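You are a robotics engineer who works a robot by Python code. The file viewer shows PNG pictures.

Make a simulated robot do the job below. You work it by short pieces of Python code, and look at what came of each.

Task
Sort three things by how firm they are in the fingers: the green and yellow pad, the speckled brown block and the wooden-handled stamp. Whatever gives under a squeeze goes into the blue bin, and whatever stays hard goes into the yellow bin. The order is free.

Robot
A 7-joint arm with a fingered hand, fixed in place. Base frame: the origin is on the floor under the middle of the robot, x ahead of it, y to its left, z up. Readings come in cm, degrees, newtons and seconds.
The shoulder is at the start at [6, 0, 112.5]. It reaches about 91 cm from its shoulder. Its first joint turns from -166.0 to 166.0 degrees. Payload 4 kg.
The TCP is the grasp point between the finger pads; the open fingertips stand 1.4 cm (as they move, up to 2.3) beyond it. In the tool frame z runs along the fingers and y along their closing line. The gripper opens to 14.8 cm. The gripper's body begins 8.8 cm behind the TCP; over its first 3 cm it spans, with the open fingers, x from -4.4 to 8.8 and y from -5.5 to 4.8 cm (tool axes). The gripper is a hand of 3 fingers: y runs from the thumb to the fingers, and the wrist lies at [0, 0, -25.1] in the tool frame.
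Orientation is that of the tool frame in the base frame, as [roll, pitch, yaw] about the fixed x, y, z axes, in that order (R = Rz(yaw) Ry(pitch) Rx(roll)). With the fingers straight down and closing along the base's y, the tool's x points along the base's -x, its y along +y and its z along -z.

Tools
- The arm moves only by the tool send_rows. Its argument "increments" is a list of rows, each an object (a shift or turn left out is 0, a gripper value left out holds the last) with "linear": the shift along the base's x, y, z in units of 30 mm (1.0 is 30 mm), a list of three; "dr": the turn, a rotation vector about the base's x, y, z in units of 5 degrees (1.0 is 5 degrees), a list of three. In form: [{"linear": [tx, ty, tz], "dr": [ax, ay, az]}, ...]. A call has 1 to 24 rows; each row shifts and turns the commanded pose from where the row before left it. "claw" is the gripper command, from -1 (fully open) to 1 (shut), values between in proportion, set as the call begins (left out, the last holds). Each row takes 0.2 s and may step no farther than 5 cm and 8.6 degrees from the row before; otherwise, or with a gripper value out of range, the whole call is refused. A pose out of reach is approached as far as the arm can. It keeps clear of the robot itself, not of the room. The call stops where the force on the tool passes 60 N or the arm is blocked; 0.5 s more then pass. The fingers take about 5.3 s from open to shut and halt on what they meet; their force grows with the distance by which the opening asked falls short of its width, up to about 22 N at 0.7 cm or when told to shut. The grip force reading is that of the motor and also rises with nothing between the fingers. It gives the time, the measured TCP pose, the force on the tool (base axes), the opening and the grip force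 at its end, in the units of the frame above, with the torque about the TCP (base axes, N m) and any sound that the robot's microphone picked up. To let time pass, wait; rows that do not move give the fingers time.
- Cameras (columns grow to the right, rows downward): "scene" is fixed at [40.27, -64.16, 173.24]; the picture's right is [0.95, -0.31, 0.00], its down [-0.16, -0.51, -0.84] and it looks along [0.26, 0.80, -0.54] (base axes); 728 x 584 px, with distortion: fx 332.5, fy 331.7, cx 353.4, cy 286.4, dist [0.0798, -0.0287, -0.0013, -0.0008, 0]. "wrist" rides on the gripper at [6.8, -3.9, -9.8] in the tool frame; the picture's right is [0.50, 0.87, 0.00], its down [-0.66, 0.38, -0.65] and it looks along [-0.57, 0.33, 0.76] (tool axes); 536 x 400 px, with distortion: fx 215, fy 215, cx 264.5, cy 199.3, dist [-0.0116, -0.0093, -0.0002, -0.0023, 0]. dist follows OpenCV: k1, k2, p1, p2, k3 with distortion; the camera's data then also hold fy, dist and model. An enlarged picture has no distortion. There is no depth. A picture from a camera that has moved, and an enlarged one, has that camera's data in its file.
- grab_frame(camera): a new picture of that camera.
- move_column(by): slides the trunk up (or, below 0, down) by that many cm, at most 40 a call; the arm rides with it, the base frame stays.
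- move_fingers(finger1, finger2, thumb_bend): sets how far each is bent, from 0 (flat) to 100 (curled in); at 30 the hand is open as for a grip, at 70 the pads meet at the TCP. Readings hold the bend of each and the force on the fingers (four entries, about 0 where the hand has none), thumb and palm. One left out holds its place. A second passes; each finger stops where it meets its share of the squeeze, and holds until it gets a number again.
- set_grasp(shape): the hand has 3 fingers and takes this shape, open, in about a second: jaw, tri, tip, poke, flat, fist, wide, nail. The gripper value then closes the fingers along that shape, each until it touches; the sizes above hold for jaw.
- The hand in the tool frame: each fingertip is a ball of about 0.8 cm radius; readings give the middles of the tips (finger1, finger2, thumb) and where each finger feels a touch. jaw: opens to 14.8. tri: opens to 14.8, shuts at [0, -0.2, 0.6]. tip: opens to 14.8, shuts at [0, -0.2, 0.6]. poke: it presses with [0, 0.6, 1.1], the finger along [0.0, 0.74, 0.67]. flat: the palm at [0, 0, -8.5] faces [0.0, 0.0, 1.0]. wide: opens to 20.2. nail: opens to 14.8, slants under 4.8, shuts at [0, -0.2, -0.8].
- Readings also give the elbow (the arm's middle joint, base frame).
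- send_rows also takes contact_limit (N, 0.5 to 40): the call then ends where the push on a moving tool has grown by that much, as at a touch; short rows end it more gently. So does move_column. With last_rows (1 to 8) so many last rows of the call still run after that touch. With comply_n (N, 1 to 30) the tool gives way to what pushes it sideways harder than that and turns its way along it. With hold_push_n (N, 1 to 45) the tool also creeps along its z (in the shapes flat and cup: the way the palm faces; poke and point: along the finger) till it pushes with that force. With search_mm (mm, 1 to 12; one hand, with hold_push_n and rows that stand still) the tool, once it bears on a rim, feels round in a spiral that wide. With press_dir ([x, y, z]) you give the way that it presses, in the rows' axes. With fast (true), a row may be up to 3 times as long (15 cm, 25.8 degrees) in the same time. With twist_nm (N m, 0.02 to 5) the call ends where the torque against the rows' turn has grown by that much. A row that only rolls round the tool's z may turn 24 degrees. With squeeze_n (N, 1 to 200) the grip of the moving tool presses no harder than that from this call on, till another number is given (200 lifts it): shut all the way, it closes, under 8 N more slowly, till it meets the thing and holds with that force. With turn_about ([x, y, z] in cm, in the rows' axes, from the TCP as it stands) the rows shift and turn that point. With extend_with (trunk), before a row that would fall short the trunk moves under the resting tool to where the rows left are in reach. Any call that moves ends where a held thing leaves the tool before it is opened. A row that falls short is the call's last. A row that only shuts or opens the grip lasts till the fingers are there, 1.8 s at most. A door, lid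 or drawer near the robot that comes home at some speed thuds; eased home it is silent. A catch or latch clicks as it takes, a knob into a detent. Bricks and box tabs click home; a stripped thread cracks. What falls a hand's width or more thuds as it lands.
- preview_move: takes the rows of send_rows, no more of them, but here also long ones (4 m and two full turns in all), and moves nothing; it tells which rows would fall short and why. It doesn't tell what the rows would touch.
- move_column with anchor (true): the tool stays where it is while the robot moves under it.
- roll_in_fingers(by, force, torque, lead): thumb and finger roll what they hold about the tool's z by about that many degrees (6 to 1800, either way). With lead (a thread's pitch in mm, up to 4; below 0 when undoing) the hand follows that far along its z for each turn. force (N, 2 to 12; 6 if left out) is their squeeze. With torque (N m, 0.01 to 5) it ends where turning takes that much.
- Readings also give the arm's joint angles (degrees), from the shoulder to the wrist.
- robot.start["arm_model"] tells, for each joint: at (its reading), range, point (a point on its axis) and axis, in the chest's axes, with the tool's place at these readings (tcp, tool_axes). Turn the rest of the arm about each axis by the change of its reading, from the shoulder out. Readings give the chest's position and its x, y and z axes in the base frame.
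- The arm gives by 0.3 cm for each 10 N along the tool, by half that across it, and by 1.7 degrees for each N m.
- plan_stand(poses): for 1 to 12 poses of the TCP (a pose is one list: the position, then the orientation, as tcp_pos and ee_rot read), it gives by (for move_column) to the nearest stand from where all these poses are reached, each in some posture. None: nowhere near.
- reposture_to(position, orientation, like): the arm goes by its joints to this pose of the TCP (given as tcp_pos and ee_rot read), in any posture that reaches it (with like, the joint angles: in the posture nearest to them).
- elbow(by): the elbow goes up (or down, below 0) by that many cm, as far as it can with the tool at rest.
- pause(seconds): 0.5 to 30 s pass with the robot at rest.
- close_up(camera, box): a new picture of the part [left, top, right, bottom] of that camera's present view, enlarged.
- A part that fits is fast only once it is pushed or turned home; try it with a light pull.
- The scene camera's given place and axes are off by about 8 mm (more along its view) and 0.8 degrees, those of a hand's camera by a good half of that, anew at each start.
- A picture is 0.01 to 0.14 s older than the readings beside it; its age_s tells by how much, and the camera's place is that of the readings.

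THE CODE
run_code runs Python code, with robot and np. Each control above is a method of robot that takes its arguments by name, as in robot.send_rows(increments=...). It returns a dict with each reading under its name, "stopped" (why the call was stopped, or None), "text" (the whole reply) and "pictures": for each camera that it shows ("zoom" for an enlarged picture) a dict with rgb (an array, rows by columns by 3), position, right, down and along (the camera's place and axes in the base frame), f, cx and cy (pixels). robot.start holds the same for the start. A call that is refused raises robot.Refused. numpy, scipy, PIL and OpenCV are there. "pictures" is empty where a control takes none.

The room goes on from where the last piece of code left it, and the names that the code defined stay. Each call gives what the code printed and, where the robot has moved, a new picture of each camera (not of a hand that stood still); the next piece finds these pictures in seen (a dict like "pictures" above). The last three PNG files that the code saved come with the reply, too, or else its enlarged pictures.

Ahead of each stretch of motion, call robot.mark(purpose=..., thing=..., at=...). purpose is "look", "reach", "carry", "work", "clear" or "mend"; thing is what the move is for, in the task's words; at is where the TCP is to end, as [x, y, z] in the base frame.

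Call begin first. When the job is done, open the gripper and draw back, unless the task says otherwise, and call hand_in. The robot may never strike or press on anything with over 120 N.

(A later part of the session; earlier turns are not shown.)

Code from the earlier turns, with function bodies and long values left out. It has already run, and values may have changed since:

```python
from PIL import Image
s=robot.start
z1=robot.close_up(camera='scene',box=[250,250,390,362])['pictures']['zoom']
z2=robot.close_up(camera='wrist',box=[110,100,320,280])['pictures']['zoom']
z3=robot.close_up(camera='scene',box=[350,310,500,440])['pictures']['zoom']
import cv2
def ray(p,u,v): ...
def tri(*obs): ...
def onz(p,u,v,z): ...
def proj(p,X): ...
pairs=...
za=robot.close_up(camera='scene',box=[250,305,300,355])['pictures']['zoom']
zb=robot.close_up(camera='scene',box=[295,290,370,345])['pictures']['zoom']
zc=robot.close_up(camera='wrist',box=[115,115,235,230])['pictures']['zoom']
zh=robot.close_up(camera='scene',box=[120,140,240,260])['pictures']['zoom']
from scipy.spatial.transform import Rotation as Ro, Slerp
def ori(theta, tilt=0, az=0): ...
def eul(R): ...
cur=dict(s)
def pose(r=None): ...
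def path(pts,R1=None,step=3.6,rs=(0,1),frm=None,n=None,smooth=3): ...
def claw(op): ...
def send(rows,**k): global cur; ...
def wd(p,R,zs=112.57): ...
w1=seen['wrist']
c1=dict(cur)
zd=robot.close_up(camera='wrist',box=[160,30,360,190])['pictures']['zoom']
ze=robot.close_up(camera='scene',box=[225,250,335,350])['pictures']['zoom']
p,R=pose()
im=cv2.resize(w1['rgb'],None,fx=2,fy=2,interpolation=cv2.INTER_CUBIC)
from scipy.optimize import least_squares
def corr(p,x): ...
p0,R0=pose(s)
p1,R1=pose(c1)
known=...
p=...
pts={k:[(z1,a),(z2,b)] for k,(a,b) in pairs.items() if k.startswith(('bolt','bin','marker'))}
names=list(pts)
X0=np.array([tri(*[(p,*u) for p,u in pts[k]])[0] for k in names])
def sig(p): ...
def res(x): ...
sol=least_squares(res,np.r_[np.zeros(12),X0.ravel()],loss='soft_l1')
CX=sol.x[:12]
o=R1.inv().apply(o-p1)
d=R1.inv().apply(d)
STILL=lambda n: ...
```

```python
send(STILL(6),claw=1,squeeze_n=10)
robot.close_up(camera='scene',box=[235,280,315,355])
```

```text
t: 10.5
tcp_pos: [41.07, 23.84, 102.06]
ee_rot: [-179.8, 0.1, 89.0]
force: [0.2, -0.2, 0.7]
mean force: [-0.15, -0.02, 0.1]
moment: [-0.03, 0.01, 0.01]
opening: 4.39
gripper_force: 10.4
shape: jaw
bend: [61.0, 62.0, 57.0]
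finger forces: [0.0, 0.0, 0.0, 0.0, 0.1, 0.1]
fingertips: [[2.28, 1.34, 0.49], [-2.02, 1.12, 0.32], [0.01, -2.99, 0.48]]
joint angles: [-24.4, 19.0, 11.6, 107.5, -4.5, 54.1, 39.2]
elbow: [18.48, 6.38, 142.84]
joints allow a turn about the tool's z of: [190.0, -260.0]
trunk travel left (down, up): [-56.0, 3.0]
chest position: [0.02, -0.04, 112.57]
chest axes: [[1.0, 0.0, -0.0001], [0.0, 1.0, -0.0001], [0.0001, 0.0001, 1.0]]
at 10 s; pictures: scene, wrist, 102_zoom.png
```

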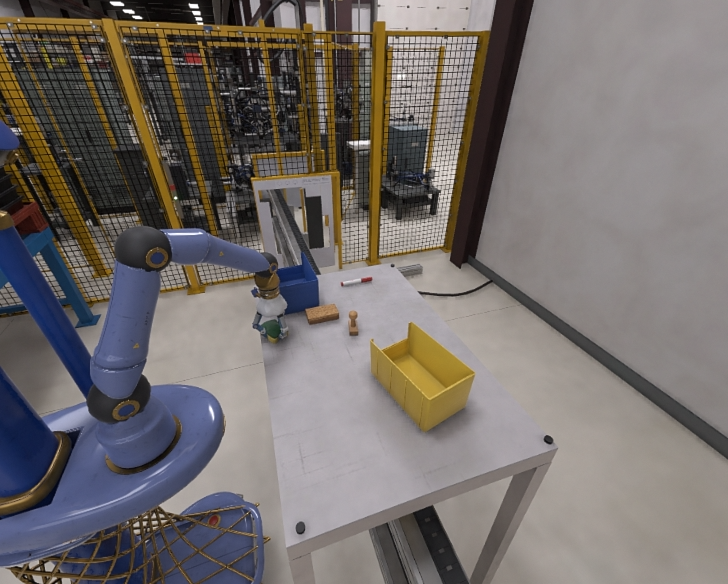

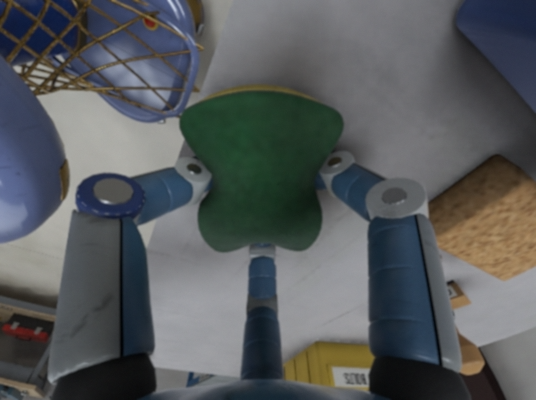

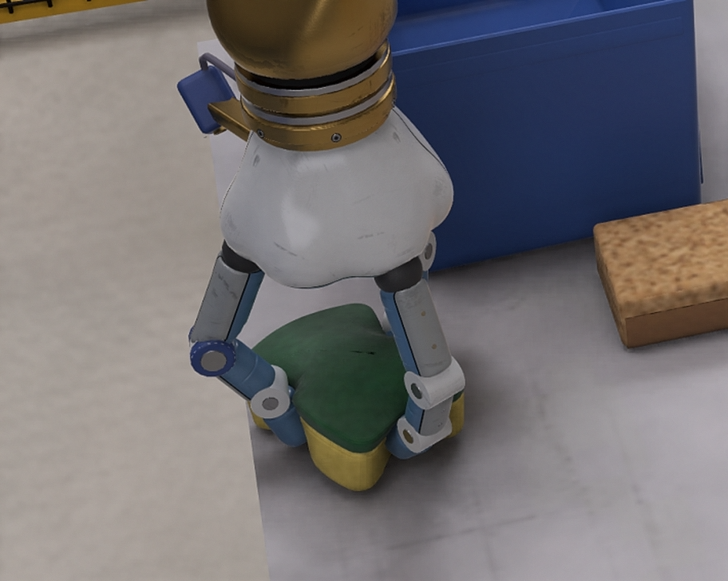

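```python
def handpts(r):
    # spheres (x,y,z,rad) in the tool frame, r = radius of the tip middles
    rk=np.interp(r,[.8,3,4.2,6,8.2],[4.3,5.7,6.2,6.6,6.5]);S=[]
    for a in np.radians([30,150,270]):
        e=np.array([np.cos(a),np.sin(a)])
        for (ra,za_,qa),(rb,zb_,qb) in [((3.6,-11,1.7),(3.8,-9.2,1.3)),((3.8,-9,1.1),(rk,-5.1,1.2)),((rk,-5.1,1.2),(r+.3,-1.5,1.1)),((r+.3,-1.5,1.1),(r,.6,.85))]:
            for t in np.linspace(0,1,4): S.append([*(e*(ra+(rb-ra)*t)),za_+(zb_-za_)*t,qa+(qb-qa)*t])
    S+=[[7.1,-4.1,-10.5,1.8],[7.6,-4.4,-11.5,1.6],[0,0,-14,3.8],[0,0,-18,3.8]]
    return np.array(S)
def boxpts(c,ang,L,W,z0,z1_):
    a=np.radians(ang);e=np.array([np.cos(a),np.sin(a)]);f=np.array([-e[1],e[0]])
    return np.array([[*(np.array(c)+e*L/2*i+f*W/2*j),z] for i in np.linspace(-1,1,7) for j in np.linspace(-1,1,5) for z in (z0,z1_)])
def binwalls(c,ang,L=23.4,W=14.9,top=112.5):
    a=np.radians(ang);e=np.array([np.cos(a),np.sin(a)]);f=np.array([-e[1],e[0]]);c=np.array(c)
    return [(c+f*(W/2-.2),ang,L/2,.2,top),(c-f*(W/2-.2),ang,L/2,.2,top),(c-e*(L/2-.35),ang,.35,W/2,top),(c+e*(L/2-.3),ang,.3,W/2,107.3)]
def clear(P,rad,walls):
    m=99
    for c,ang,hl,hw,top in walls:
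        a=np.radians(ang);e=np.array([np.cos(a),np.sin(a)]);f=np.array([-e[1],e[0]]);d=P[:,:2]-c
        q=np.c_[abs(d@e)-hl,abs(d@f)-hw,P[:,2]-top]
        m=min(m,(np.linalg.norm(np.maximum(q,0),axis=1)-rad).min())
    return round(float(m),1)
BLUE=binwalls([50.55,46.15],92.2);YEL=binwalls([74.9,-9.6],104)
def check(rows,r,held=None,frm=None,extra=[]):
    p,R=frm or pose();H=handpts(r);W=BLUE+YEL+extra
    for i,w in enumerate(rows):
        p=p+3*np.array(w['linear']);R=Ro.from_rotvec(5*np.array(w.get('dr',[0,0,0])),degrees=True)*R
        P=p+R.apply(H[:,:3])
        print(i+1,p.round(1),'wd',wd(p,R),'hand',clear(P,H[:,3],W),'low',(P[:,2]-H[:,3]).min().round(1),*(('thing',clear(p+R.apply(held),0,W),'low',(p+R.apply(held))[:,2].min().round(1)) if held is not None else ()))
    return p,R
p,R=pose();held=R.inv().apply(boxpts([40.65,24.55],-61,9.3,6.3,100.1,103.2)-p)
rows=path([[41.5,24.5,117.5],[51.5,46.5,117]],ori(-180,20,70),rs=(.2,1))
f=check(rows,3,held)
rows2=path([[51.7,49,103.5]],ori(-178,13,85),frm=f,step=2.5)
f2=check(rows2,3,held,f);check(STILL(1),5.5,held,f2)
pv=robot.preview_move(increments=rows+rows2)['text'];print(pv)
```

```text
1 [ 41.1  23.9 102.6] wd 45.1 hand 4.2 low 101.1 thing 4.7 low 100.6
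2 [ 41.1  23.9 104.2] wd 45.8 hand 4.2 low 102.8 thing 4.6 low 102.3
3 [ 41.2  24.  107. ] wd 47.0 hand 4.0 low 105.5 thing 4.4 low 105.0
4 [ 41.4  24.3 110.3] wd 48.5 hand 4.6 low 108.8 thing 4.1 low 108.3
5 [ 41.7  25.  113.6] wd 49.9 hand 5.7 low 112.0 thing 3.3 low 111.3
6 [ 42.6  26.9 116.1] wd 52.1 hand 4.8 low 114.5 thing 2.5 low 113.7
7 [ 43.9  29.8 117. ] wd 54.1 hand 3.8 low 115.3 thing 3.0 low 114.4
8 [ 45.3  32.9 117.2] wd 55.9 hand 3.4 low 115.4 thing 2.8 low 114.4
9 [ 46.7  35.9 117.2] wd 57.7 hand 3.0 low 115.4 thing 2.2 low 114.3
10 [ 48.1  39.  117.2] wd 59.4 hand 3.0 low 115.3 thing 1.6 low 114.1
11 [ 49.5  42.  117.1] wd 61.2 hand 3.9 low 115.1 thing 3.1 low 113.8
12 [ 50.6  44.5 117. ] wd 62.6 hand 4.7 low 115.0 thing 3.5 low 113.6
13 [ 51.3  46.  117. ] wd 63.5 hand 5.0 low 114.9 thing 3.1 low 113.5
14 [ 51.5  46.5 117. ] wd 63.8 hand 4.8 low 114.9 thing 2.9 low 113.5
1 [ 51.5  46.6 116.2] wd 63.8 hand 4.3 low 114.1 thing 2.2 low 112.7
2 [ 51.5  47.1 113.9] wd 63.7 hand 3.7 low 111.8 thing 1.2 low 110.5
3 [ 51.6  47.5 111.5] wd 63.8 hand 2.5 low 109.4 thing 1.2 low 108.1
4 [ 51.6  48.  109. ] wd 63.9 hand 1.2 low 107.0 thing 1.2 low 105.8
5 [ 51.7  48.4 106.6] wd 64.1 hand 1.1 low 104.6 thing 1.1 low 103.5
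6 [ 51.7  48.9 104.3] wd 64.4 hand 1.2 low 102.3 thing 1.1 low 101.2
7 [ 51.7  49.  103.5] wd 64.5 hand 1.3 low 101.5 thing 1.1 low 100.5
1 [ 51.7  49.  103.5] wd 64.5 hand 0.5 low 101.1 thing 1.1 low 100.5
every row is in reach
fingertips at the last pose, as now bent (base frame): [[53.0, 51.3, 103.6], [52.9, 47.1, 102.7], [48.8, 49.0, 103.0]]
at 10 s; pictures: scene, wrist
```

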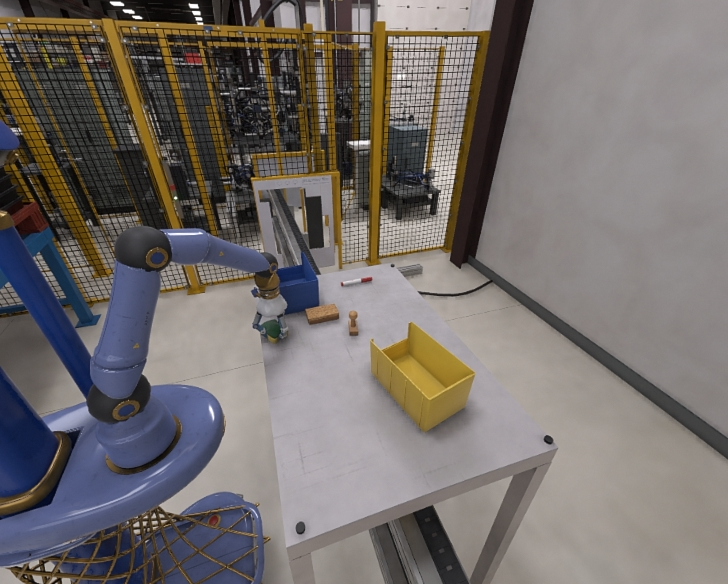

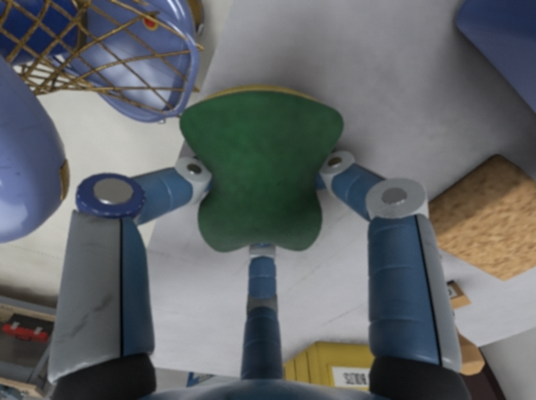

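```python
robot.mark(purpose='carry',thing='green and yellow pad',at=[51.7,49,103.5])
send(path([[41.3,24,118.5],[51.5,46.5,117.2]],ori(-180,20,70),rs=(.2,1)))
zf=robot.close_up(camera='scene',box=[245,220,345,325])['pictures']['zoom']
w2=robot.grab_frame(camera='wrist')['pictures']['wrist']
def overlay(pic,polys,name,sc=1):
    im=cv2.resize(pic['rgb'],None,fx=sc,fy=sc,interpolation=cv2.INTER_CUBIC);pc=corr(pic,CX)
    for P in polys:
        P=np.array(P)
        for a,b in zip(P,np.roll(P,-1,0)):
            for t in np.linspace(0,1,25):
                X=a+(b-a)*t;v=X-pc['position']
                if v@pc['along']/np.linalg.norm(v)>.5: cv2.circle(im,tuple(int(round(x)) for x in (proj(pc,X)+.5)*sc-.5),1,(255,0,0),-1)
    Image.fromarray(im).save(name)
def rect(c,ang,L,W,z):
    a=np.radians(ang);e=np.array([np.cos(a),np.sin(a)]);f=np.array([-e[1],e[0]])
    return [[*(np.array(c)+e*L/2*i+f*W/2*j),z] for i,j in((1,1),(1,-1),(-1,-1),(-1,1))]
overlay(w2,[rect([50.55,46.15],92.2,23.4,14.9,112.5)],'a.png',2)
overlay(zf,[rect([50.55,46.15],92.2,23.4,14.9,112.5)],'b.png')
```

```text
t: 13.8
tcp_pos: [51.5, 46.51, 117.07]
ee_rot: [172.8, -18.6, 91.0]
force: [0.5, -0.3, -0.9]
moment: [0.03, 0.02, 0.0]
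opening: 4.33
gripper_force: 9.6
shape: jaw
bend: [62.0, 62.0, 57.0]
finger forces: [0.1, 0.0, 0.0, 0.0, 0.0, 0.0]
fingertips: [[2.14, 1.27, 0.53], [-2.01, 1.08, 0.37], [0.01, -2.99, 0.48]]
joint angles: [-36.1, 42.4, 14.6, 44.8, -1.9, 75.4, 45.8]
elbow: [25.95, 15.54, 135.1]
joints allow a turn about the tool's z of: [130.0, -230.0]
trunk travel left (down, up): [-56.0, 3.0]
chest position: [0.01, -0.04, 112.57]
chest axes: [[1.0, 0.0, 0.0], [0.0, 1.0, -0.0001], [0.0, 0.0001, 1.0]]
at 14 s; pictures: scene, wrist, a.png, b.png
```

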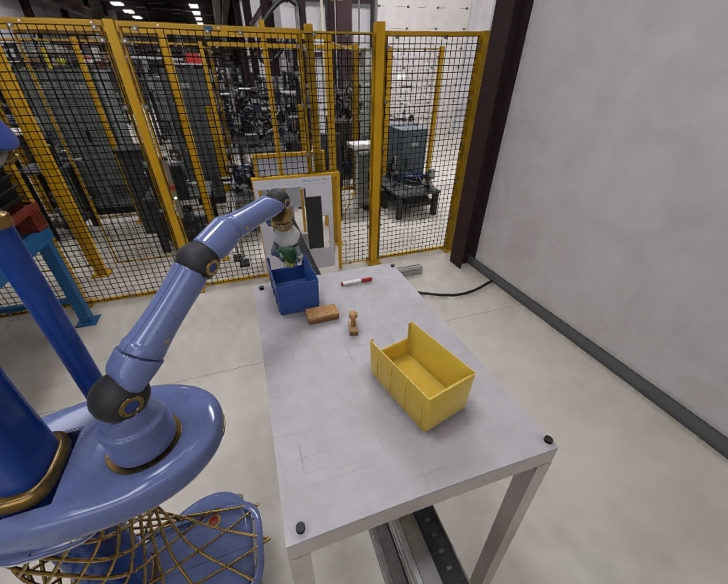

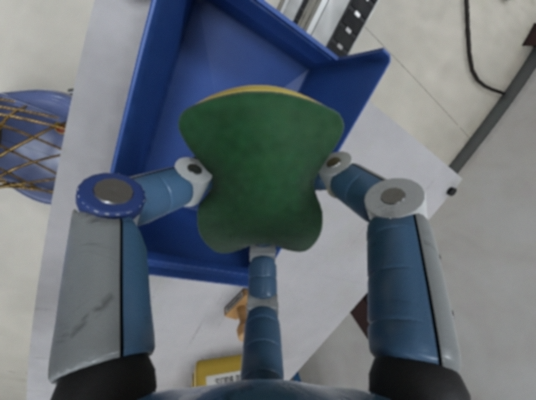

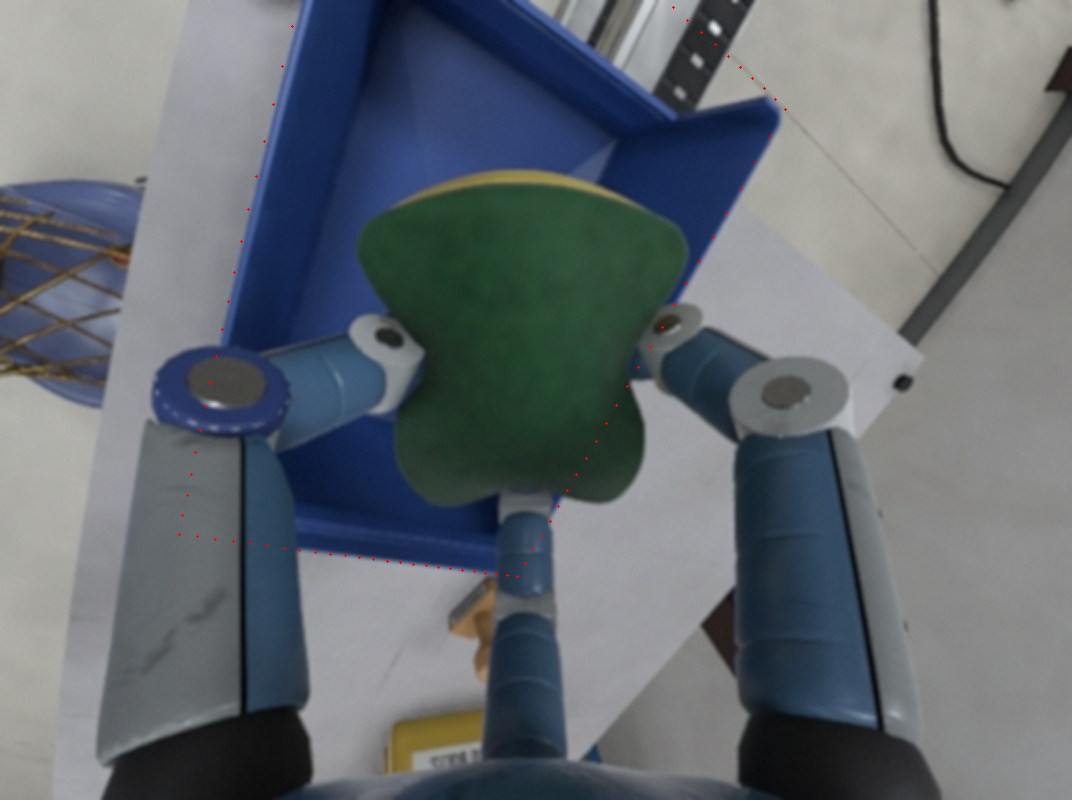

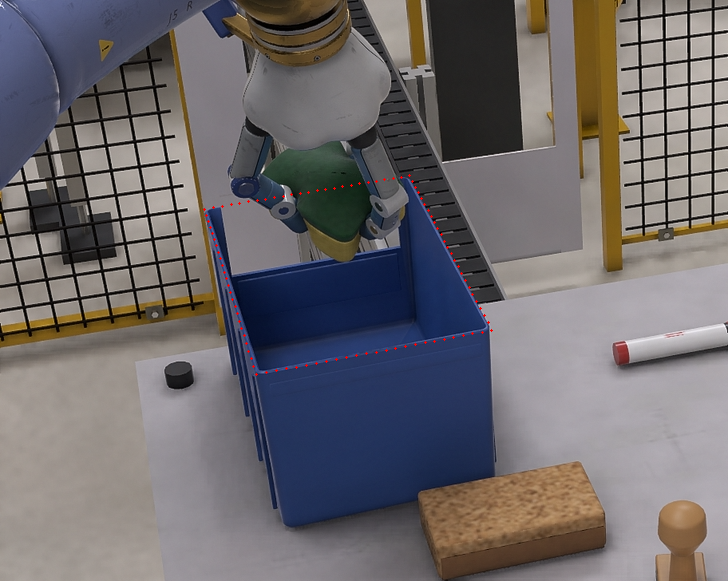

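```python
send(path([[51.8,48.5,103.5]],ori(-178,12,85),step=2.5),contact_limit=4)
```

```text
t: 19.7
tcp_pos: [51.63, 48.52, 103.66]
ee_rot: [178.2, -12.0, 92.2]
force: [-0.4, 0.2, 0.2]
moment: [0.03, 0.02, 0.03]
opening: 4.33
gripper_force: 10.1
shape: jaw
bend: [62.0, 62.0, 57.0]
finger forces: [0.0, 0.0, 0.0, 0.0, 0.0, 0.1]
fingertips: [[2.14, 1.27, 0.53], [-2.01, 1.08, 0.37], [0.01, -2.99, 0.48]]
joint angles: [-39.3, 56.6, 13.1, 40.6, -3.6, 73.9, 44.4]
elbow: [28.94, 19.78, 128.14]
joints allow a turn about the tool's z of: [140.0, -230.0]
trunk travel left (down, up): [-56.0, 3.0]
chest position: [0.01, -0.03, 112.57]
chest axes: [[1.0, 0.0, 0.0], [0.0, 1.0, -0.0002], [0.0, 0.0002, 1.0]]
at 20 s; pictures: scene, wrist
```

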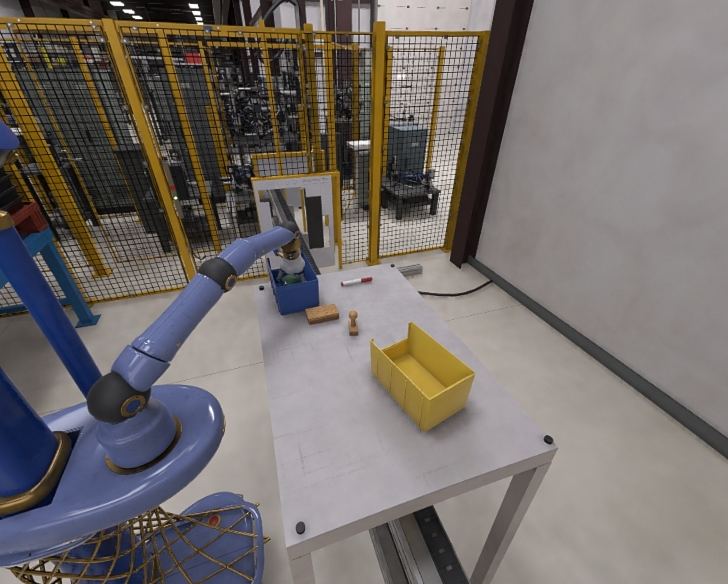

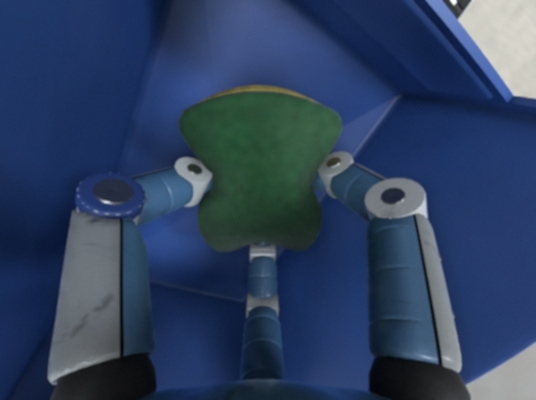

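```python
robot.mark(purpose='clear',thing='green and yellow pad',at=[51.8,46.5,117])
send(STILL(2),claw=claw(9.2),squeeze_n=200)
```

```text
t: 20.9
tcp_pos: [51.64, 48.55, 103.67]
ee_rot: [178.2, -12.0, 92.2]
force: [-0.1, 0.2, -0.4]
mean force: [0.35, 0.17, -0.02]
moment: [0.0, 0.01, -0.01]
opening: 9.29
gripper_force: 0.0
shape: jaw
bend: [45.0, 45.0, 44.0]
finger forces: [0.0, 0.1, 0.0, 0.0, 0.0, 0.0]
fingertips: [[4.66, 2.7, 0.6], [-4.69, 2.62, 0.62], [0.07, -5.44, 0.6]]
joint angles: [-39.3, 56.7, 13.1, 40.4, -3.6, 73.9, 44.4]
elbow: [28.94, 19.78, 128.14]
joints allow a turn about the tool's z of: [140.0, -230.0]
trunk travel left (down, up): [-56.0, 3.0]
chest position: [0.02, -0.03, 112.57]
chest axes: [[1.0, 0.0, -0.0001], [0.0, 1.0, -0.0002], [0.0001, 0.0002, 1.0]]
at 21 s; pictures: scene, wrist
```

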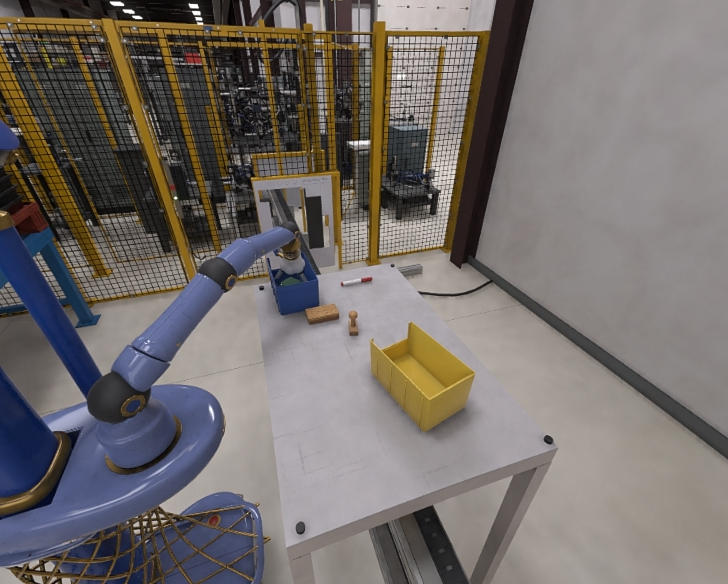

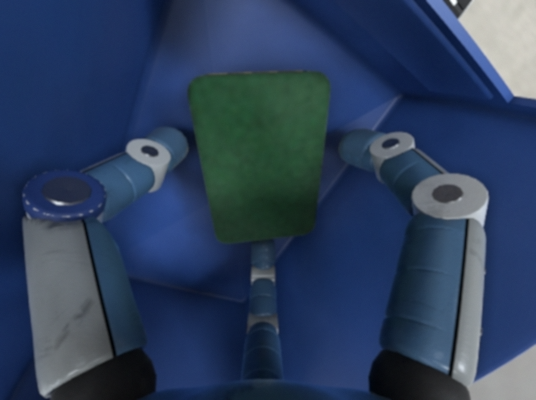

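```python
z3c=corr(z3,CX)
Y=np.array([onz(z3c,*a,112.45) for a in [(385,402),(588,281),(305,55),(122,135)]]);print(Y,Y.mean(0),np.degrees(np.arctan2(*(Y[2]+Y[3]-Y[0]-Y[1])[[1,0]])))
YC=Y.mean(0)[:2];YA=float(np.degrees(np.arctan2(*(Y[2]+Y[3]-Y[0]-Y[1])[[1,0]])));YEL=binwalls(YC,YA,W=14.8)
BLUE=binwalls([50.6,46.15],92.2,W=14.8)
def gpath(keys,step=3.6,frm=None,cut=4):
    # keys: (position, rotation); corners are rounded, speed ramps up and down
    p0,R0=frm or pose();S=.45
    P=np.array([np.r_[p0,0,0,0]]+[np.r_[p,S*(R*R0.inv()).as_rotvec(degrees=True)] for p,R in keys])
    for _ in range(3 if len(P)>2 else 0):
        Q=[P[0]]
        for i in range(1,len(P)-1):
            a,b=P[i-1]-P[i],P[i+1]-P[i]
            Q+=[P[i]+a*min(.25,cut/np.linalg.norm(a)),P[i]+b*min(.25,cut/np.linalg.norm(b))]
        P=np.array(Q+[P[-1]])
    D=np.diff(P,axis=0);L=np.r_[0,np.cumsum(np.maximum(np.linalg.norm(D[:,:3],axis=1),np.linalg.norm(D[:,3:],axis=1)))]
    for N in range(2,25):
        t=(np.arange(N)+.5)/N; v=np.minimum(1,np.minimum(t,1-t)/min(.22,2.5/N)); u=np.r_[0,np.cumsum(v)]/v.sum()
        if np.diff(u).max()*L[-1]<=step: break
    X=np.array([np.interp(u*L[-1],L,P[:,k]) for k in range(6)]).T
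    Rs=Ro.from_rotvec(X[:,3:]/S,degrees=True)
    return [{'linear':[float(x) for x in (X[i+1,:3]-X[i,:3])/3],'dr':[float(x) for x in (Rs[i+1]*Rs[i].inv()).as_rotvec(degrees=True)/5]} for i in range(N)]
ST=[(np.array([66.03,18.9]),76.5,3.1,1.6,102),(np.array([66.03,18.9]),76.5,1.5,1.5,108.4)]
rowsA=gpath([([51.7,47.3,110],ori(-178,15,82)),([51.5,45.5,116.5],ori(-180,18,72))],step=3)
f=check(rowsA,5.45)
rowsB=gpath([([54,37,117],ori(-235,10,55)),([57.5,28.5,116],ori(-295,4,30)),([57.5,29,110],ori(-300))],frm=f)
f2=check(rowsB,6.6,frm=f,extra=ST)
check(gpath([([57.4,29.15,102.1],ori(-300))],frm=f2),6.6,frm=f2,extra=ST)
print(robot.preview_move(increments=(rowsA+rowsB)[:24])['text'])
```

```text
[[ 70.39 -22.78 112.45]
 [ 84.52 -19.12 112.45]
 [ 78.75   3.08 112.45]
 [ 64.91  -0.43 112.45]] [ 74.6425  -9.8125 112.45  ] 104.17233770013196
1 [ 51.6  48.3 104.7] wd 64.4 hand 0.3 low 102.3
2 [ 51.7  47.8 107.4] wd 64.3 hand 0.3 low 105.0
3 [ 51.7  47.2 110.1] wd 64.2 hand 0.8 low 107.6
4 [ 51.6  46.5 112.8] wd 64.1 hand 1.4 low 110.3
5 [ 51.5  45.8 115.5] wd 63.9 hand 2.4 low 112.9
6 [ 51.5  45.5 116.5] wd 63.9 hand 3.0 low 114.0
1 [ 51.6  45.3 116.5] wd 63.9 hand 2.3 low 113.7
2 [ 51.8  44.6 116.6] wd 63.7 hand 2.6 low 113.7
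3 [ 52.1  43.4 116.6] wd 63.5 hand 2.2 low 113.8
4 [ 52.5  42.2 116.7] wd 63.4 hand 1.5 low 113.8
5 [ 52.8  41.1 116.8] wd 63.3 hand 1.4 low 113.9
6 [ 53.1  39.9 116.8] wd 63.3 hand 1.7 low 114.0
7 [ 53.5  38.8 116.9] wd 63.3 hand 2.3 low 114.1
8 [ 53.9  37.6 116.9] wd 63.4 hand 3.0 low 114.2
9 [ 54.3  36.5 116.9] wd 63.4 hand 3.6 low 114.3
10 [ 54.7  35.4 116.8] wd 63.3 hand 4.1 low 114.3
11 [ 55.1  34.3 116.7] wd 63.3 hand 4.6 low 114.3
12 [ 55.5  33.3 116.6] wd 63.3 hand 4.3 low 114.2
13 [ 56.   32.2 116.4] wd 63.3 hand 3.5 low 114.2
14 [ 56.4  31.2 116.3] wd 63.4 hand 2.9 low 114.1
15 [ 56.8  30.1 116. ] wd 63.5 hand 2.5 low 114.0
16 [ 57.3  29.2 115.3] wd 63.6 hand 2.0 low 113.5
17 [ 57.5  28.8 112.7] wd 63.4 hand 1.3 low 111.1
18 [ 57.5  28.9 110.7] wd 63.3 hand 1.3 low 109.2
19 [ 57.5  29.  110. ] wd 63.3 hand 1.3 low 108.6
1 [ 57.5  29.  107.6] wd 62.4 hand 1.1 low 106.2
2 [ 57.4  29.1 104.5] wd 61.5 hand 0.8 low 103.0
3 [ 57.4  29.2 102.1] wd 60.9 hand 0.7 low 100.6
every row is in reach
fingertips at the last pose, as now bent (base frame): [[60.4, 24.2, 110.1], [52.2, 28.9, 110.0], [60.3, 33.6, 110.2]]
at 21 s; pictures: scene, wrist
```

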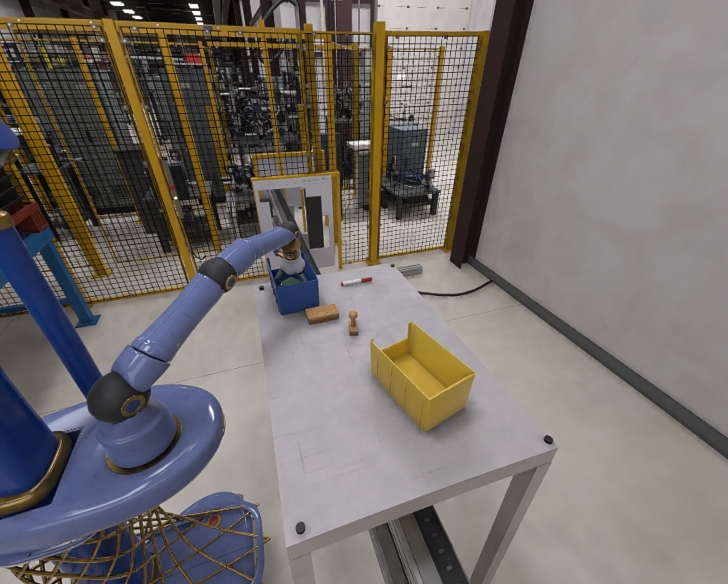

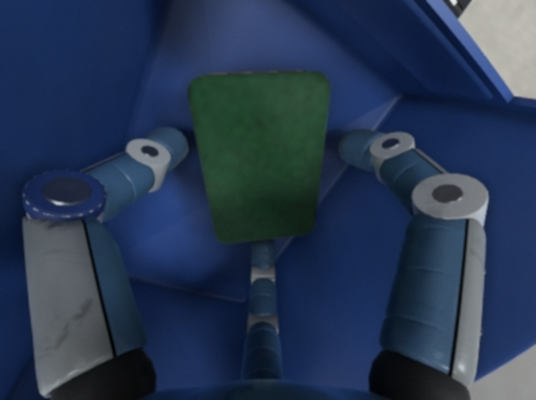

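```python
robot.mark(purpose='clear',thing='green and yellow pad',at=[51.8,45.3,117])
send(gpath([([52,47.3,110],ori(-178,15,82)),([51.8,45.3,117],ori(-180,18,72))],step=3))
if cur['stopped'] is None:
    robot.mark(purpose='reach',thing='speckled brown block',at=[57.7,29.15,102.1])
    send(gpath([([54,37,117.7],ori(-235,11,55)),([58,28.3,116.5],ori(-296,5,30)),([57.9,28.9,110],ori(-300))]),claw=claw(12.2))
w3=robot.grab_frame(camera='wrist')['pictures']['wrist']
zg=robot.close_up(camera='scene',box=[260,235,380,345])['pictures']['zoom']
polys=[rect([50.6,46.15],92.2,23.4,14.8,112.5),rect([57.82,29.15],.3,10.9,6.1,102.9)]
overlay(w3,polys,'a.png',2);overlay(zg,polys,'b.png')
```

```text
t: 22.5
tcp_pos: [52.03, 45.23, 116.93]
ee_rot: [174.9, -17.0, 90.8]
force: [-0.2, 0.1, -1.0]
moment: [-0.01, -0.01, 0.01]
opening: 9.27
gripper_force: 0.1
shape: jaw
bend: [45.0, 45.0, 44.0]
finger forces: [0.1, 0.0, 0.0, 0.0, 0.0, 0.0]
fingertips: [[4.66, 2.7, 0.6], [-4.69, 2.62, 0.62], [0.07, -5.44, 0.6]]
joint angles: [-35.6, 44.7, 14.0, 40.1, -1.1, 80.4, 44.4]
elbow: [26.9, 15.96, 133.95]
joints allow a turn about the tool's z of: [130.0, -230.0]
trunk travel left (down, up): [-56.0, 3.0]
chest position: [0.02, -0.03, 112.57]
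chest axes: [[1.0, 0.0, -0.0001], [0.0, 1.0, -0.0002], [0.0001, 0.0002, 1.0]]
t: 26.8
tcp_pos: [57.91, 28.86, 110.2]
ee_rot: [179.6, -0.2, -29.6]
force: [0.4, -0.7, 0.1]
moment: [-0.03, 0.01, 0.01]
opening: 12.0
gripper_force: 0.0
shape: jaw
bend: [37.0, 37.0, 38.0]
finger forces: [0.1, 0.0, 0.0, 0.0, 0.1, 0.1]
fingertips: [[6.03, 3.45, 0.57], [-5.89, 3.57, 0.56], [0.01, -6.86, 0.54]]
joint angles: [-33.7, 46.8, -10.9, 46.1, 7.6, 87.8, 145.6]
elbow: [28.62, 14.25, 133.21]
joints allow a turn about the tool's z of: [30.0, -340.0]
trunk travel left (down, up): [-56.0, 3.0]
chest position: [0.01, -0.03, 112.57]
chest axes: [[1.0, 0.0, 0.0], [0.0, 1.0, -0.0002], [0.0, 0.0002, 1.0]]
at 27 s; pictures: scene, wrist, a.png, b.png
```

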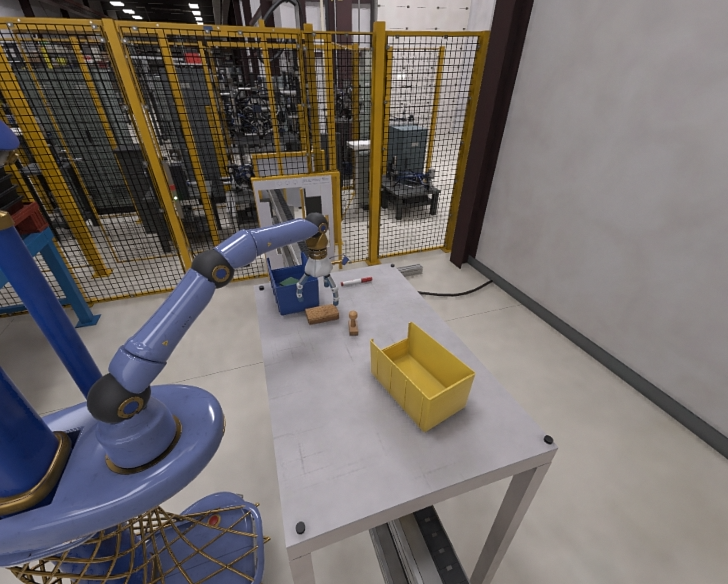

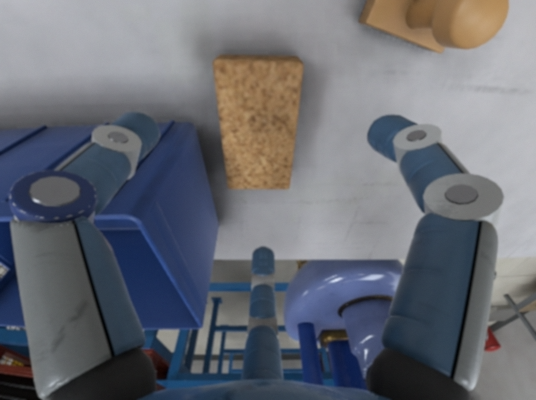

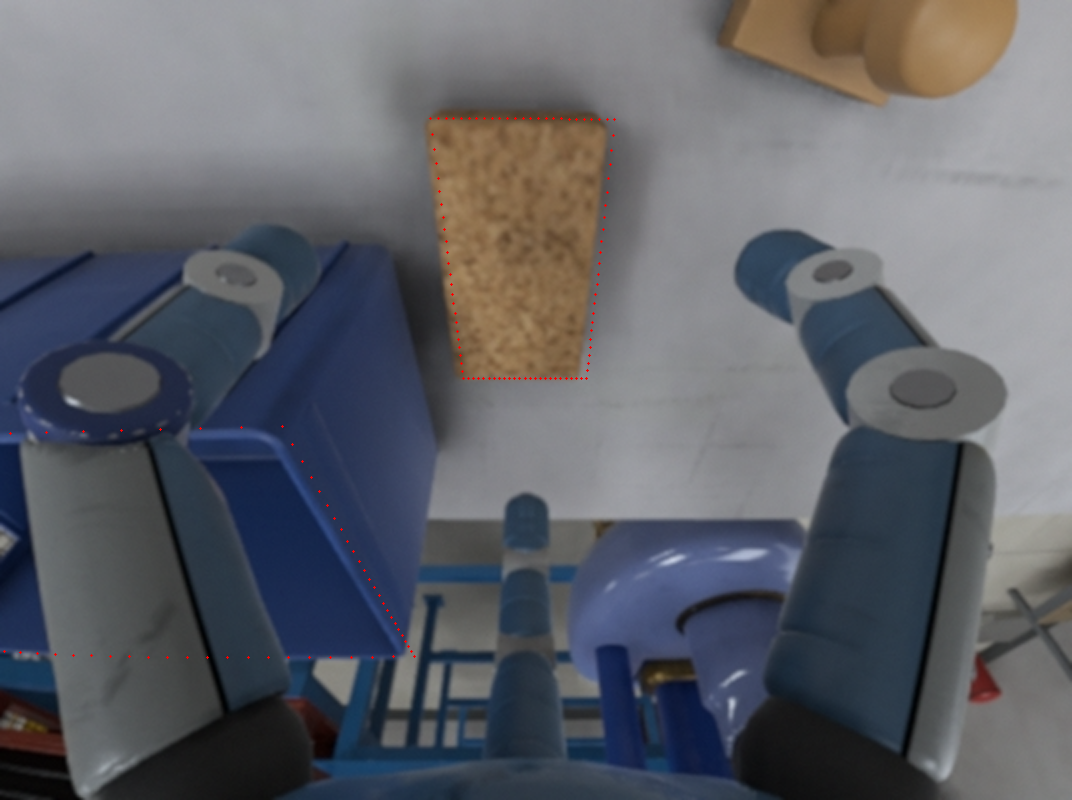

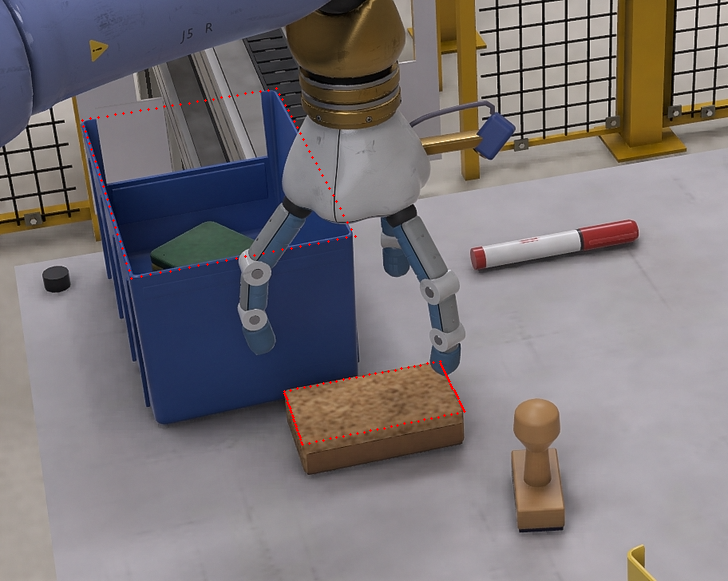

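```python
send(path([[57.6,29.3,102.2]],ori(-299.7),step=2.2))
if cur['stopped'] is None and abs(cur['force'][2])<4:
    robot.mark(purpose='work',thing='speckled brown block',at=[57.6,29.3,102.1])
    send(STILL(4),claw=1,squeeze_n=3)
```

```text
t: 28.2
tcp_pos: [57.61, 29.24, 102.11]
ee_rot: [-179.8, 0.0, -30.2]
force: [0.1, -0.1, -0.3]
moment: [-0.01, 0.03, -0.01]
opening: 12.01
gripper_force: 0.0
shape: jaw
bend: [37.0, 37.0, 38.0]
finger forces: [0.0, 0.1, 0.0, 0.1, 0.0, 0.1]
fingertips: [[6.03, 3.45, 0.57], [-5.89, 3.57, 0.56], [0.01, -6.86, 0.54]]
joint angles: [-34.9, 47.5, -10.8, 59.3, 8.3, 73.8, 145.4]
elbow: [28.88, 14.93, 132.64]
joints allow a turn about the tool's z of: [30.0, -350.0]
trunk travel left (down, up): [-56.0, 3.0]
chest position: [0.03, -0.03, 112.57]
chest axes: [[1.0, 0.0, -0.0002], [0.0, 1.0, -0.0002], [0.0002, 0.0002, 1.0]]
t: 31.1
tcp_pos: [57.6, 29.23, 102.13]
ee_rot: [-179.8, -0.1, -30.2]
force: [-0.3, -1.1, -0.4]
mean force: [-0.18, 0.22, -0.08]
moment: [0.04, 0.02, -0.01]
opening: 7.0
gripper_force: 3.0
shape: jaw
bend: [52.0, 53.0, 50.0]
finger forces: [2.3, 2.0, 0.0, 0.1, 2.1, 0.0]
fingertips: [[3.62, 1.95, 0.61], [-3.55, 2.03, 0.57], [-0.01, -4.49, 0.61]]
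touch: [[3.25, 1.57, 0.6], [-2.89, 1.7, 0.6], [0.25, -3.99, 0.6]]
joint angles: [-34.9, 47.4, -10.8, 59.4, 8.3, 73.8, 145.4]
elbow: [28.51, 14.92, 132.65]
joints allow a turn about the tool's z of: [30.0, -350.0]
trunk travel left (down, up): [-56.0, 3.0]
chest position: [0.02, -0.03, 112.57]
chest axes: [[1.0, 0.0, -0.0001], [0.0, 1.0, -0.0002], [0.0001, 0.0002, 1.0]]
at 31 s; pictures: scene, wrist
```

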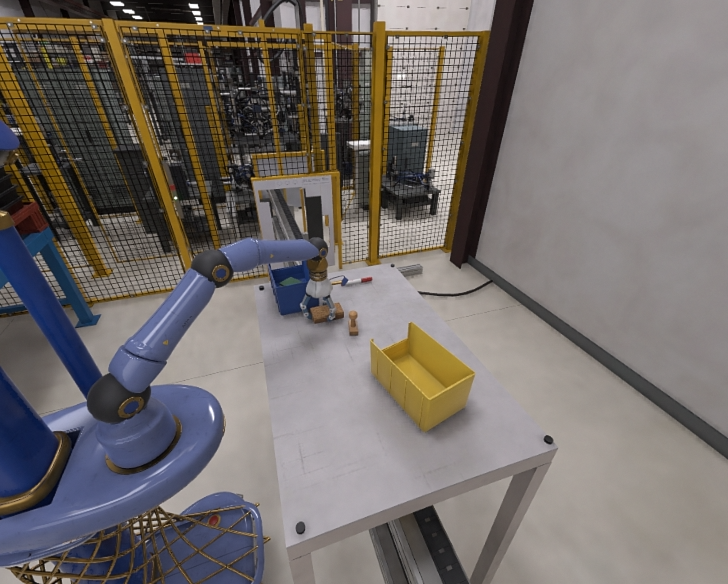

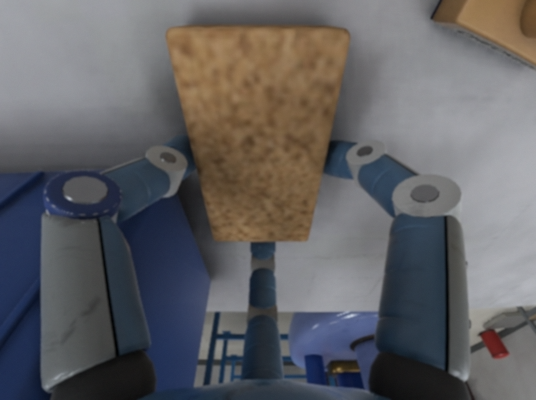

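```python
send(STILL(6),claw=1,squeeze_n=15)
```

```text
t: 32.5
tcp_pos: [57.6, 29.23, 102.13]
ee_rot: [-179.8, -0.1, -30.2]
force: [0.4, 0.1, 1.3]
mean force: [0.18, 0.2, 0.41]
moment: [0.0, -0.1, 0.02]
opening: 6.45
gripper_force: 14.5
shape: jaw
bend: [54.0, 58.0, 50.0]
finger forces: [14.2, 5.3, 0.0, 0.1, 12.8, 0.0]
fingertips: [[3.31, 1.96, 0.54], [-2.69, 1.53, 0.44], [0.05, -4.3, 0.45]]
touch: [[3.13, 1.48, 0.46], [-2.2, 1.17, 0.37], [0.23, -3.99, 0.48]]
joint angles: [-34.9, 47.4, -10.8, 59.3, 8.3, 73.8, 145.4]
elbow: [28.51, 14.92, 132.65]
joints allow a turn about the tool's z of: [30.0, -350.0]
trunk travel left (down, up): [-56.0, 3.0]
chest position: [0.02, -0.03, 112.57]
chest axes: [[1.0, 0.0, -0.0001], [0.0, 1.0, -0.0002], [0.0001, 0.0002, 1.0]]
at 33 s; pictures: scene, wrist
```

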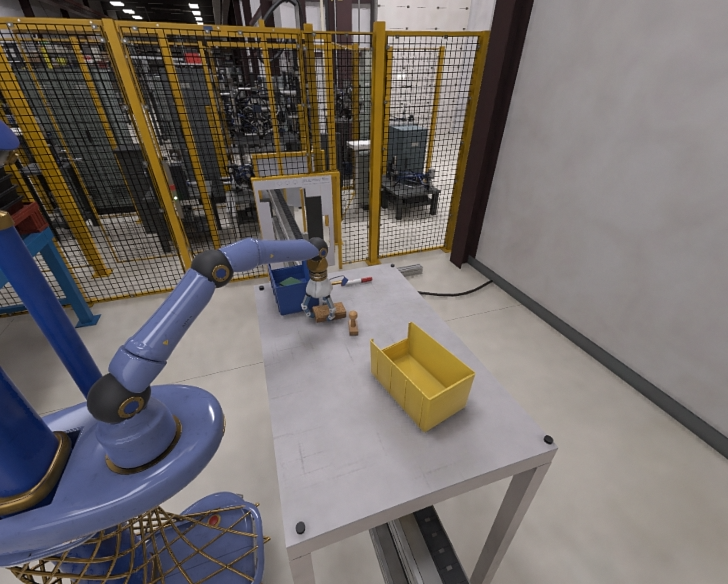

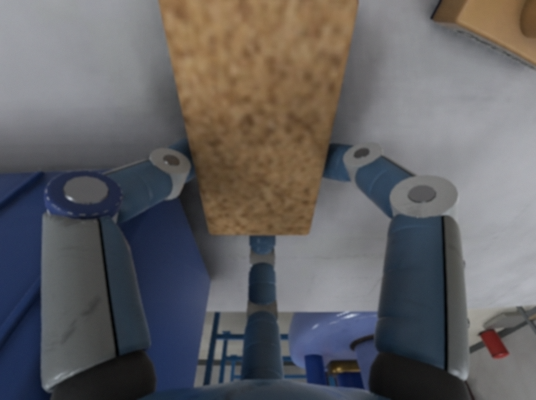

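```python
zi=robot.close_up(camera='scene',box=[285,270,375,345])['pictures']['zoom']
w4=robot.grab_frame(camera='wrist')['pictures']['wrist']
Image.fromarray(zi['rgb']).save('a.png');overlay(w4,[],'b.png',2)
```

```text
at 33 s; pictures: a.png, b.png
```

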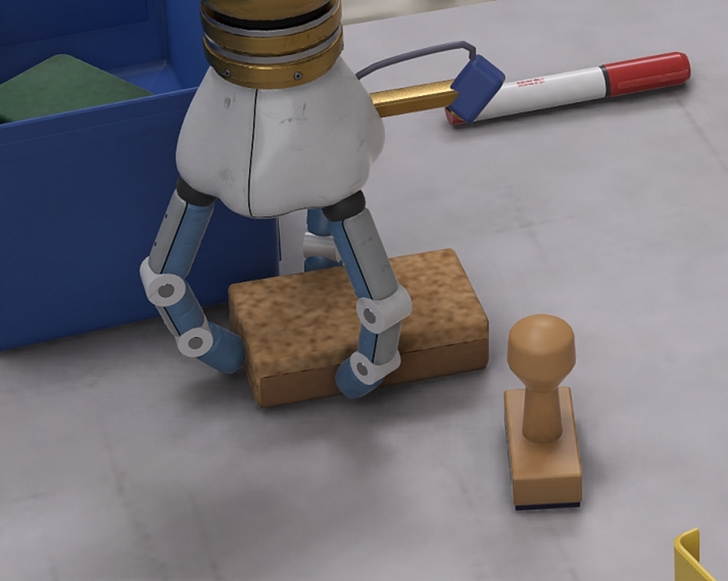

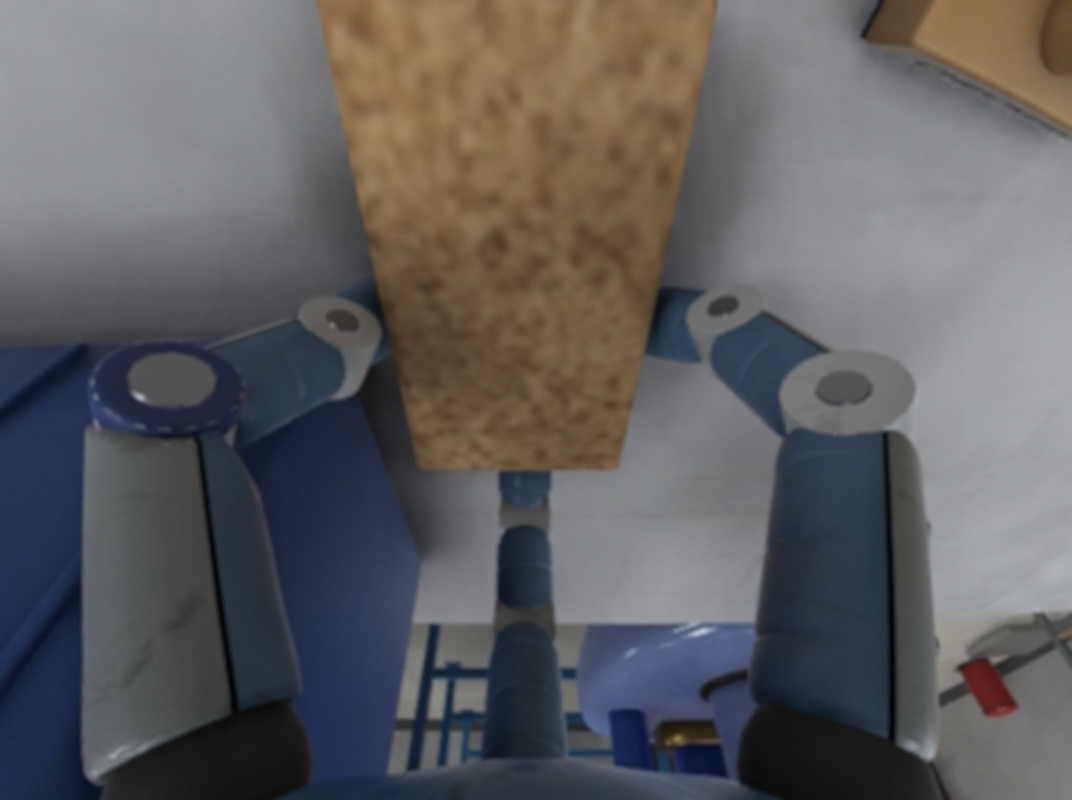

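```python
p,R=pose();w4c=corr(w4,CX);print([onz(w4c,u/2,v/2,102.95) for u,v in [(419,468),(620,468),(320,0),(718,0)]],[onz(corr(zi,CX),*a,102.95) for a in [(452,249),(489,320),(229,286)]])
held=R.inv().apply(boxpts([60.6,29.4],0,10.9,6.1,100.1,103)-p)
eY=np.array([np.cos(np.radians(YA)),np.sin(np.radians(YA))]);fY=np.array([eY[1],-eY[0]])
H=handpts(5.1);out=[]
for th in range(-240,-195,5):
  for tl in (12,14,16):
    for az in (-30,-20,-10,0):
      Rr=ori(th,tl,az);hp=Rr.apply(H[:,:3]);tp=Rr.apply(held);z=100.45-tp[:,2].min()
      for ss in (0,.5,1,1.5):
        for la in np.arange(-1.5,1.6,.25):
          P=np.r_[YC+ss*eY+la*fY,z]
          if wd(P,Rr)<=64.9:
            a,b=clear(P+hp,H[:,3],YEL),clear(P+tp,0,YEL);out.append((min(a,b),a,b,th,tl,az,ss,la,P.round(1),wd(P,Rr)))
out.sort(key=lambda o:-o[0]+.03*o[4])
for o in out[:12]: print(o)
```

```text
[array([ 54.75,  32.64, 102.95]), array([ 54.75,  26.34, 102.95]), array([ 65.62,  32.35, 102.95]), array([ 65.63,  26.29, 102.95])] [array([ 65.84,  32.14, 102.95]), array([ 65.88,  26.22, 102.95]), array([ 55.17,  32.54, 102.95])]
(0.8, 0.8, 0.8, -225, 12, -10, 1, np.float64(-0.75), array([ 73.7,  -9. , 103.1]), 64.8)
(0.8, 0.8, 1.0, -225, 14, -30, 0, np.float64(-1.0), array([ 73.7, -10.1, 103.7]), 64.7)
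(0.8, 1.0, 0.8, -225, 14, -30, 0, np.float64(-0.75), array([ 73.9, -10. , 103.7]), 64.9)
(0.8, 0.8, 1.0, -225, 14, -30, 0.5, np.float64(-1.0), array([ 73.6,  -9.6, 103.7]), 64.5)
(0.8, 1.0, 0.8, -225, 14, -30, 0.5, np.float64(-0.75), array([ 73.8,  -9.5, 103.7]), 64.8)
(0.8, 0.8, 1.0, -225, 14, -30, 1, np.float64(-1.0), array([ 73.4,  -9.1, 103.7]), 64.4)
(0.8, 1.0, 0.8, -225, 14, -30, 1, np.float64(-0.75), array([ 73.7,  -9. , 103.7]), 64.6)
(0.8, 0.8, 1.0, -220, 14, -30, 1, np.float64(-0.5), array([ 73.9,  -9. , 103.9]), 64.9)
(0.8, 0.8, 0.8, -220, 14, -20, 0.5, np.float64(-0.25), array([ 74.3,  -9.4, 103.6]), 64.8)
(0.8, 0.8, 0.8, -220, 14, -20, 1, np.float64(-0.25), array([ 74.2,  -8.9, 103.6]), 64.7)
(0.7, 0.7, 1.1, -225, 12, -20, 1, np.float64(-1.0), array([ 73.4,  -9.1, 103.3]), 64.8)
(0.7, 0.7, 0.8, -225, 12, 0, 1, np.float64(-0.75), array([ 73.7,  -9. , 103.2]), 64.9)
at 33 s; pictures: none, as the robot has not moved
```

```python
held=R.inv().apply(boxpts([60.45,29.4],0,10.9,6.1,100.1,103)-p)
rows=gpath([([57.8,28.7,110],ori(-299,1,20)),([59,25,116],ori(-290,6,20)),([68,5,117.5],ori(-245,18,5)),([73,-8.3,116.8],ori(-225,24,-10))])
f=check(rows,4.3,held,extra=ST)
rows2=gpath([([73.6,-9,103.3],ori(-225,12,-15))],frm=f,step=2.5)
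f2=check(rows2,4.3,held,f);check(STILL(1),5.1,held,f2)
pv=robot.preview_move(increments=rows+gpath([([73.6,-9,103.3],ori(-225,12,-15))],frm=f,step=4.8))['text'];print(pv)
```

```text
1 [ 57.6  29.2 102.8] wd 61.1 hand 0.9 low 101.4 thing 2.2 low 100.8
2 [ 57.7  29.  104.9] wd 61.6 hand 1.0 low 103.4 thing 2.4 low 102.8
3 [ 57.8  28.7 108.3] wd 62.3 hand 1.2 low 106.8 thing 2.8 low 106.2
4 [ 58.2  27.6 111.6] wd 62.8 hand 2.4 low 110.0 thing 3.9 low 109.4
5 [ 58.8  25.7 114.3] wd 62.7 hand 4.8 low 112.5 thing 5.2 low 112.1
6 [ 60.   22.9 115.8] wd 62.4 hand 6.4 low 113.8 thing 5.9 low 113.4
7 [ 61.4  19.7 116.3] wd 62.0 hand 7.0 low 114.3 thing 6.2 low 113.8
8 [ 62.8  16.6 116.6] wd 61.7 hand 7.1 low 114.5 thing 6.4 low 113.9
9 [ 64.2  13.4 116.9] wd 61.5 hand 7.0 low 114.6 thing 6.4 low 114.0
10 [ 65.6  10.3 117.1] wd 61.4 hand 7.6 low 114.8 thing 7.2 low 114.1
11 [ 67.    7.1 117.3] wd 61.5 hand 4.4 low 115.0 thing 5.5 low 114.1
12 [ 68.3   4.  117.3] wd 61.7 hand 2.9 low 115.1 thing 3.8 low 114.1
13 [ 69.6   0.7 117.2] wd 62.1 hand 3.2 low 115.0 thing 2.1 low 114.0
14 [ 70.8  -2.5 117.1] wd 62.5 hand 3.6 low 114.7 thing 2.3 low 113.8
15 [ 72.   -5.7 116.9] wd 63.0 hand 3.9 low 114.3 thing 2.6 low 113.7
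16 [ 72.8  -7.7 116.8] wd 63.3 hand 3.9 low 114.0 thing 2.8 low 113.6
17 [ 73.   -8.3 116.8] wd 63.4 hand 3.8 low 114.0 thing 2.9 low 113.6
1 [ 73.   -8.3 116. ] wd 63.4 hand 3.4 low 113.2 thing 2.7 low 112.8
2 [ 73.1  -8.5 113.7] wd 63.5 hand 2.3 low 111.0 thing 1.2 low 110.5
3 [ 73.2  -8.6 111.3] wd 63.7 hand 1.1 low 108.7 thing 1.1 low 108.2
4 [ 73.4  -8.7 108.8] wd 63.9 hand 0.5 low 106.4 thing 1.0 low 105.9
5 [ 73.5  -8.8 106.4] wd 64.3 hand 0.7 low 104.1 thing 1.0 low 103.6
6 [ 73.6  -9.  104.1] wd 64.7 hand 0.9 low 101.8 thing 1.0 low 101.4
7 [ 73.6  -9.  103.3] wd 64.9 hand 0.9 low 101.1 thing 1.0 low 100.6
1 [ 73.6  -9.  103.3] wd 64.9 hand 0.9 low 100.9 thing 1.0 low 100.6
every row is in reach
fingertips at the last pose, as now bent (base frame): [[77.3, -8.0, 103.5], [72.7, -11.9, 102.9], [70.6, -5.9, 102.0]]
at 33 s; pictures: scene, wrist
```

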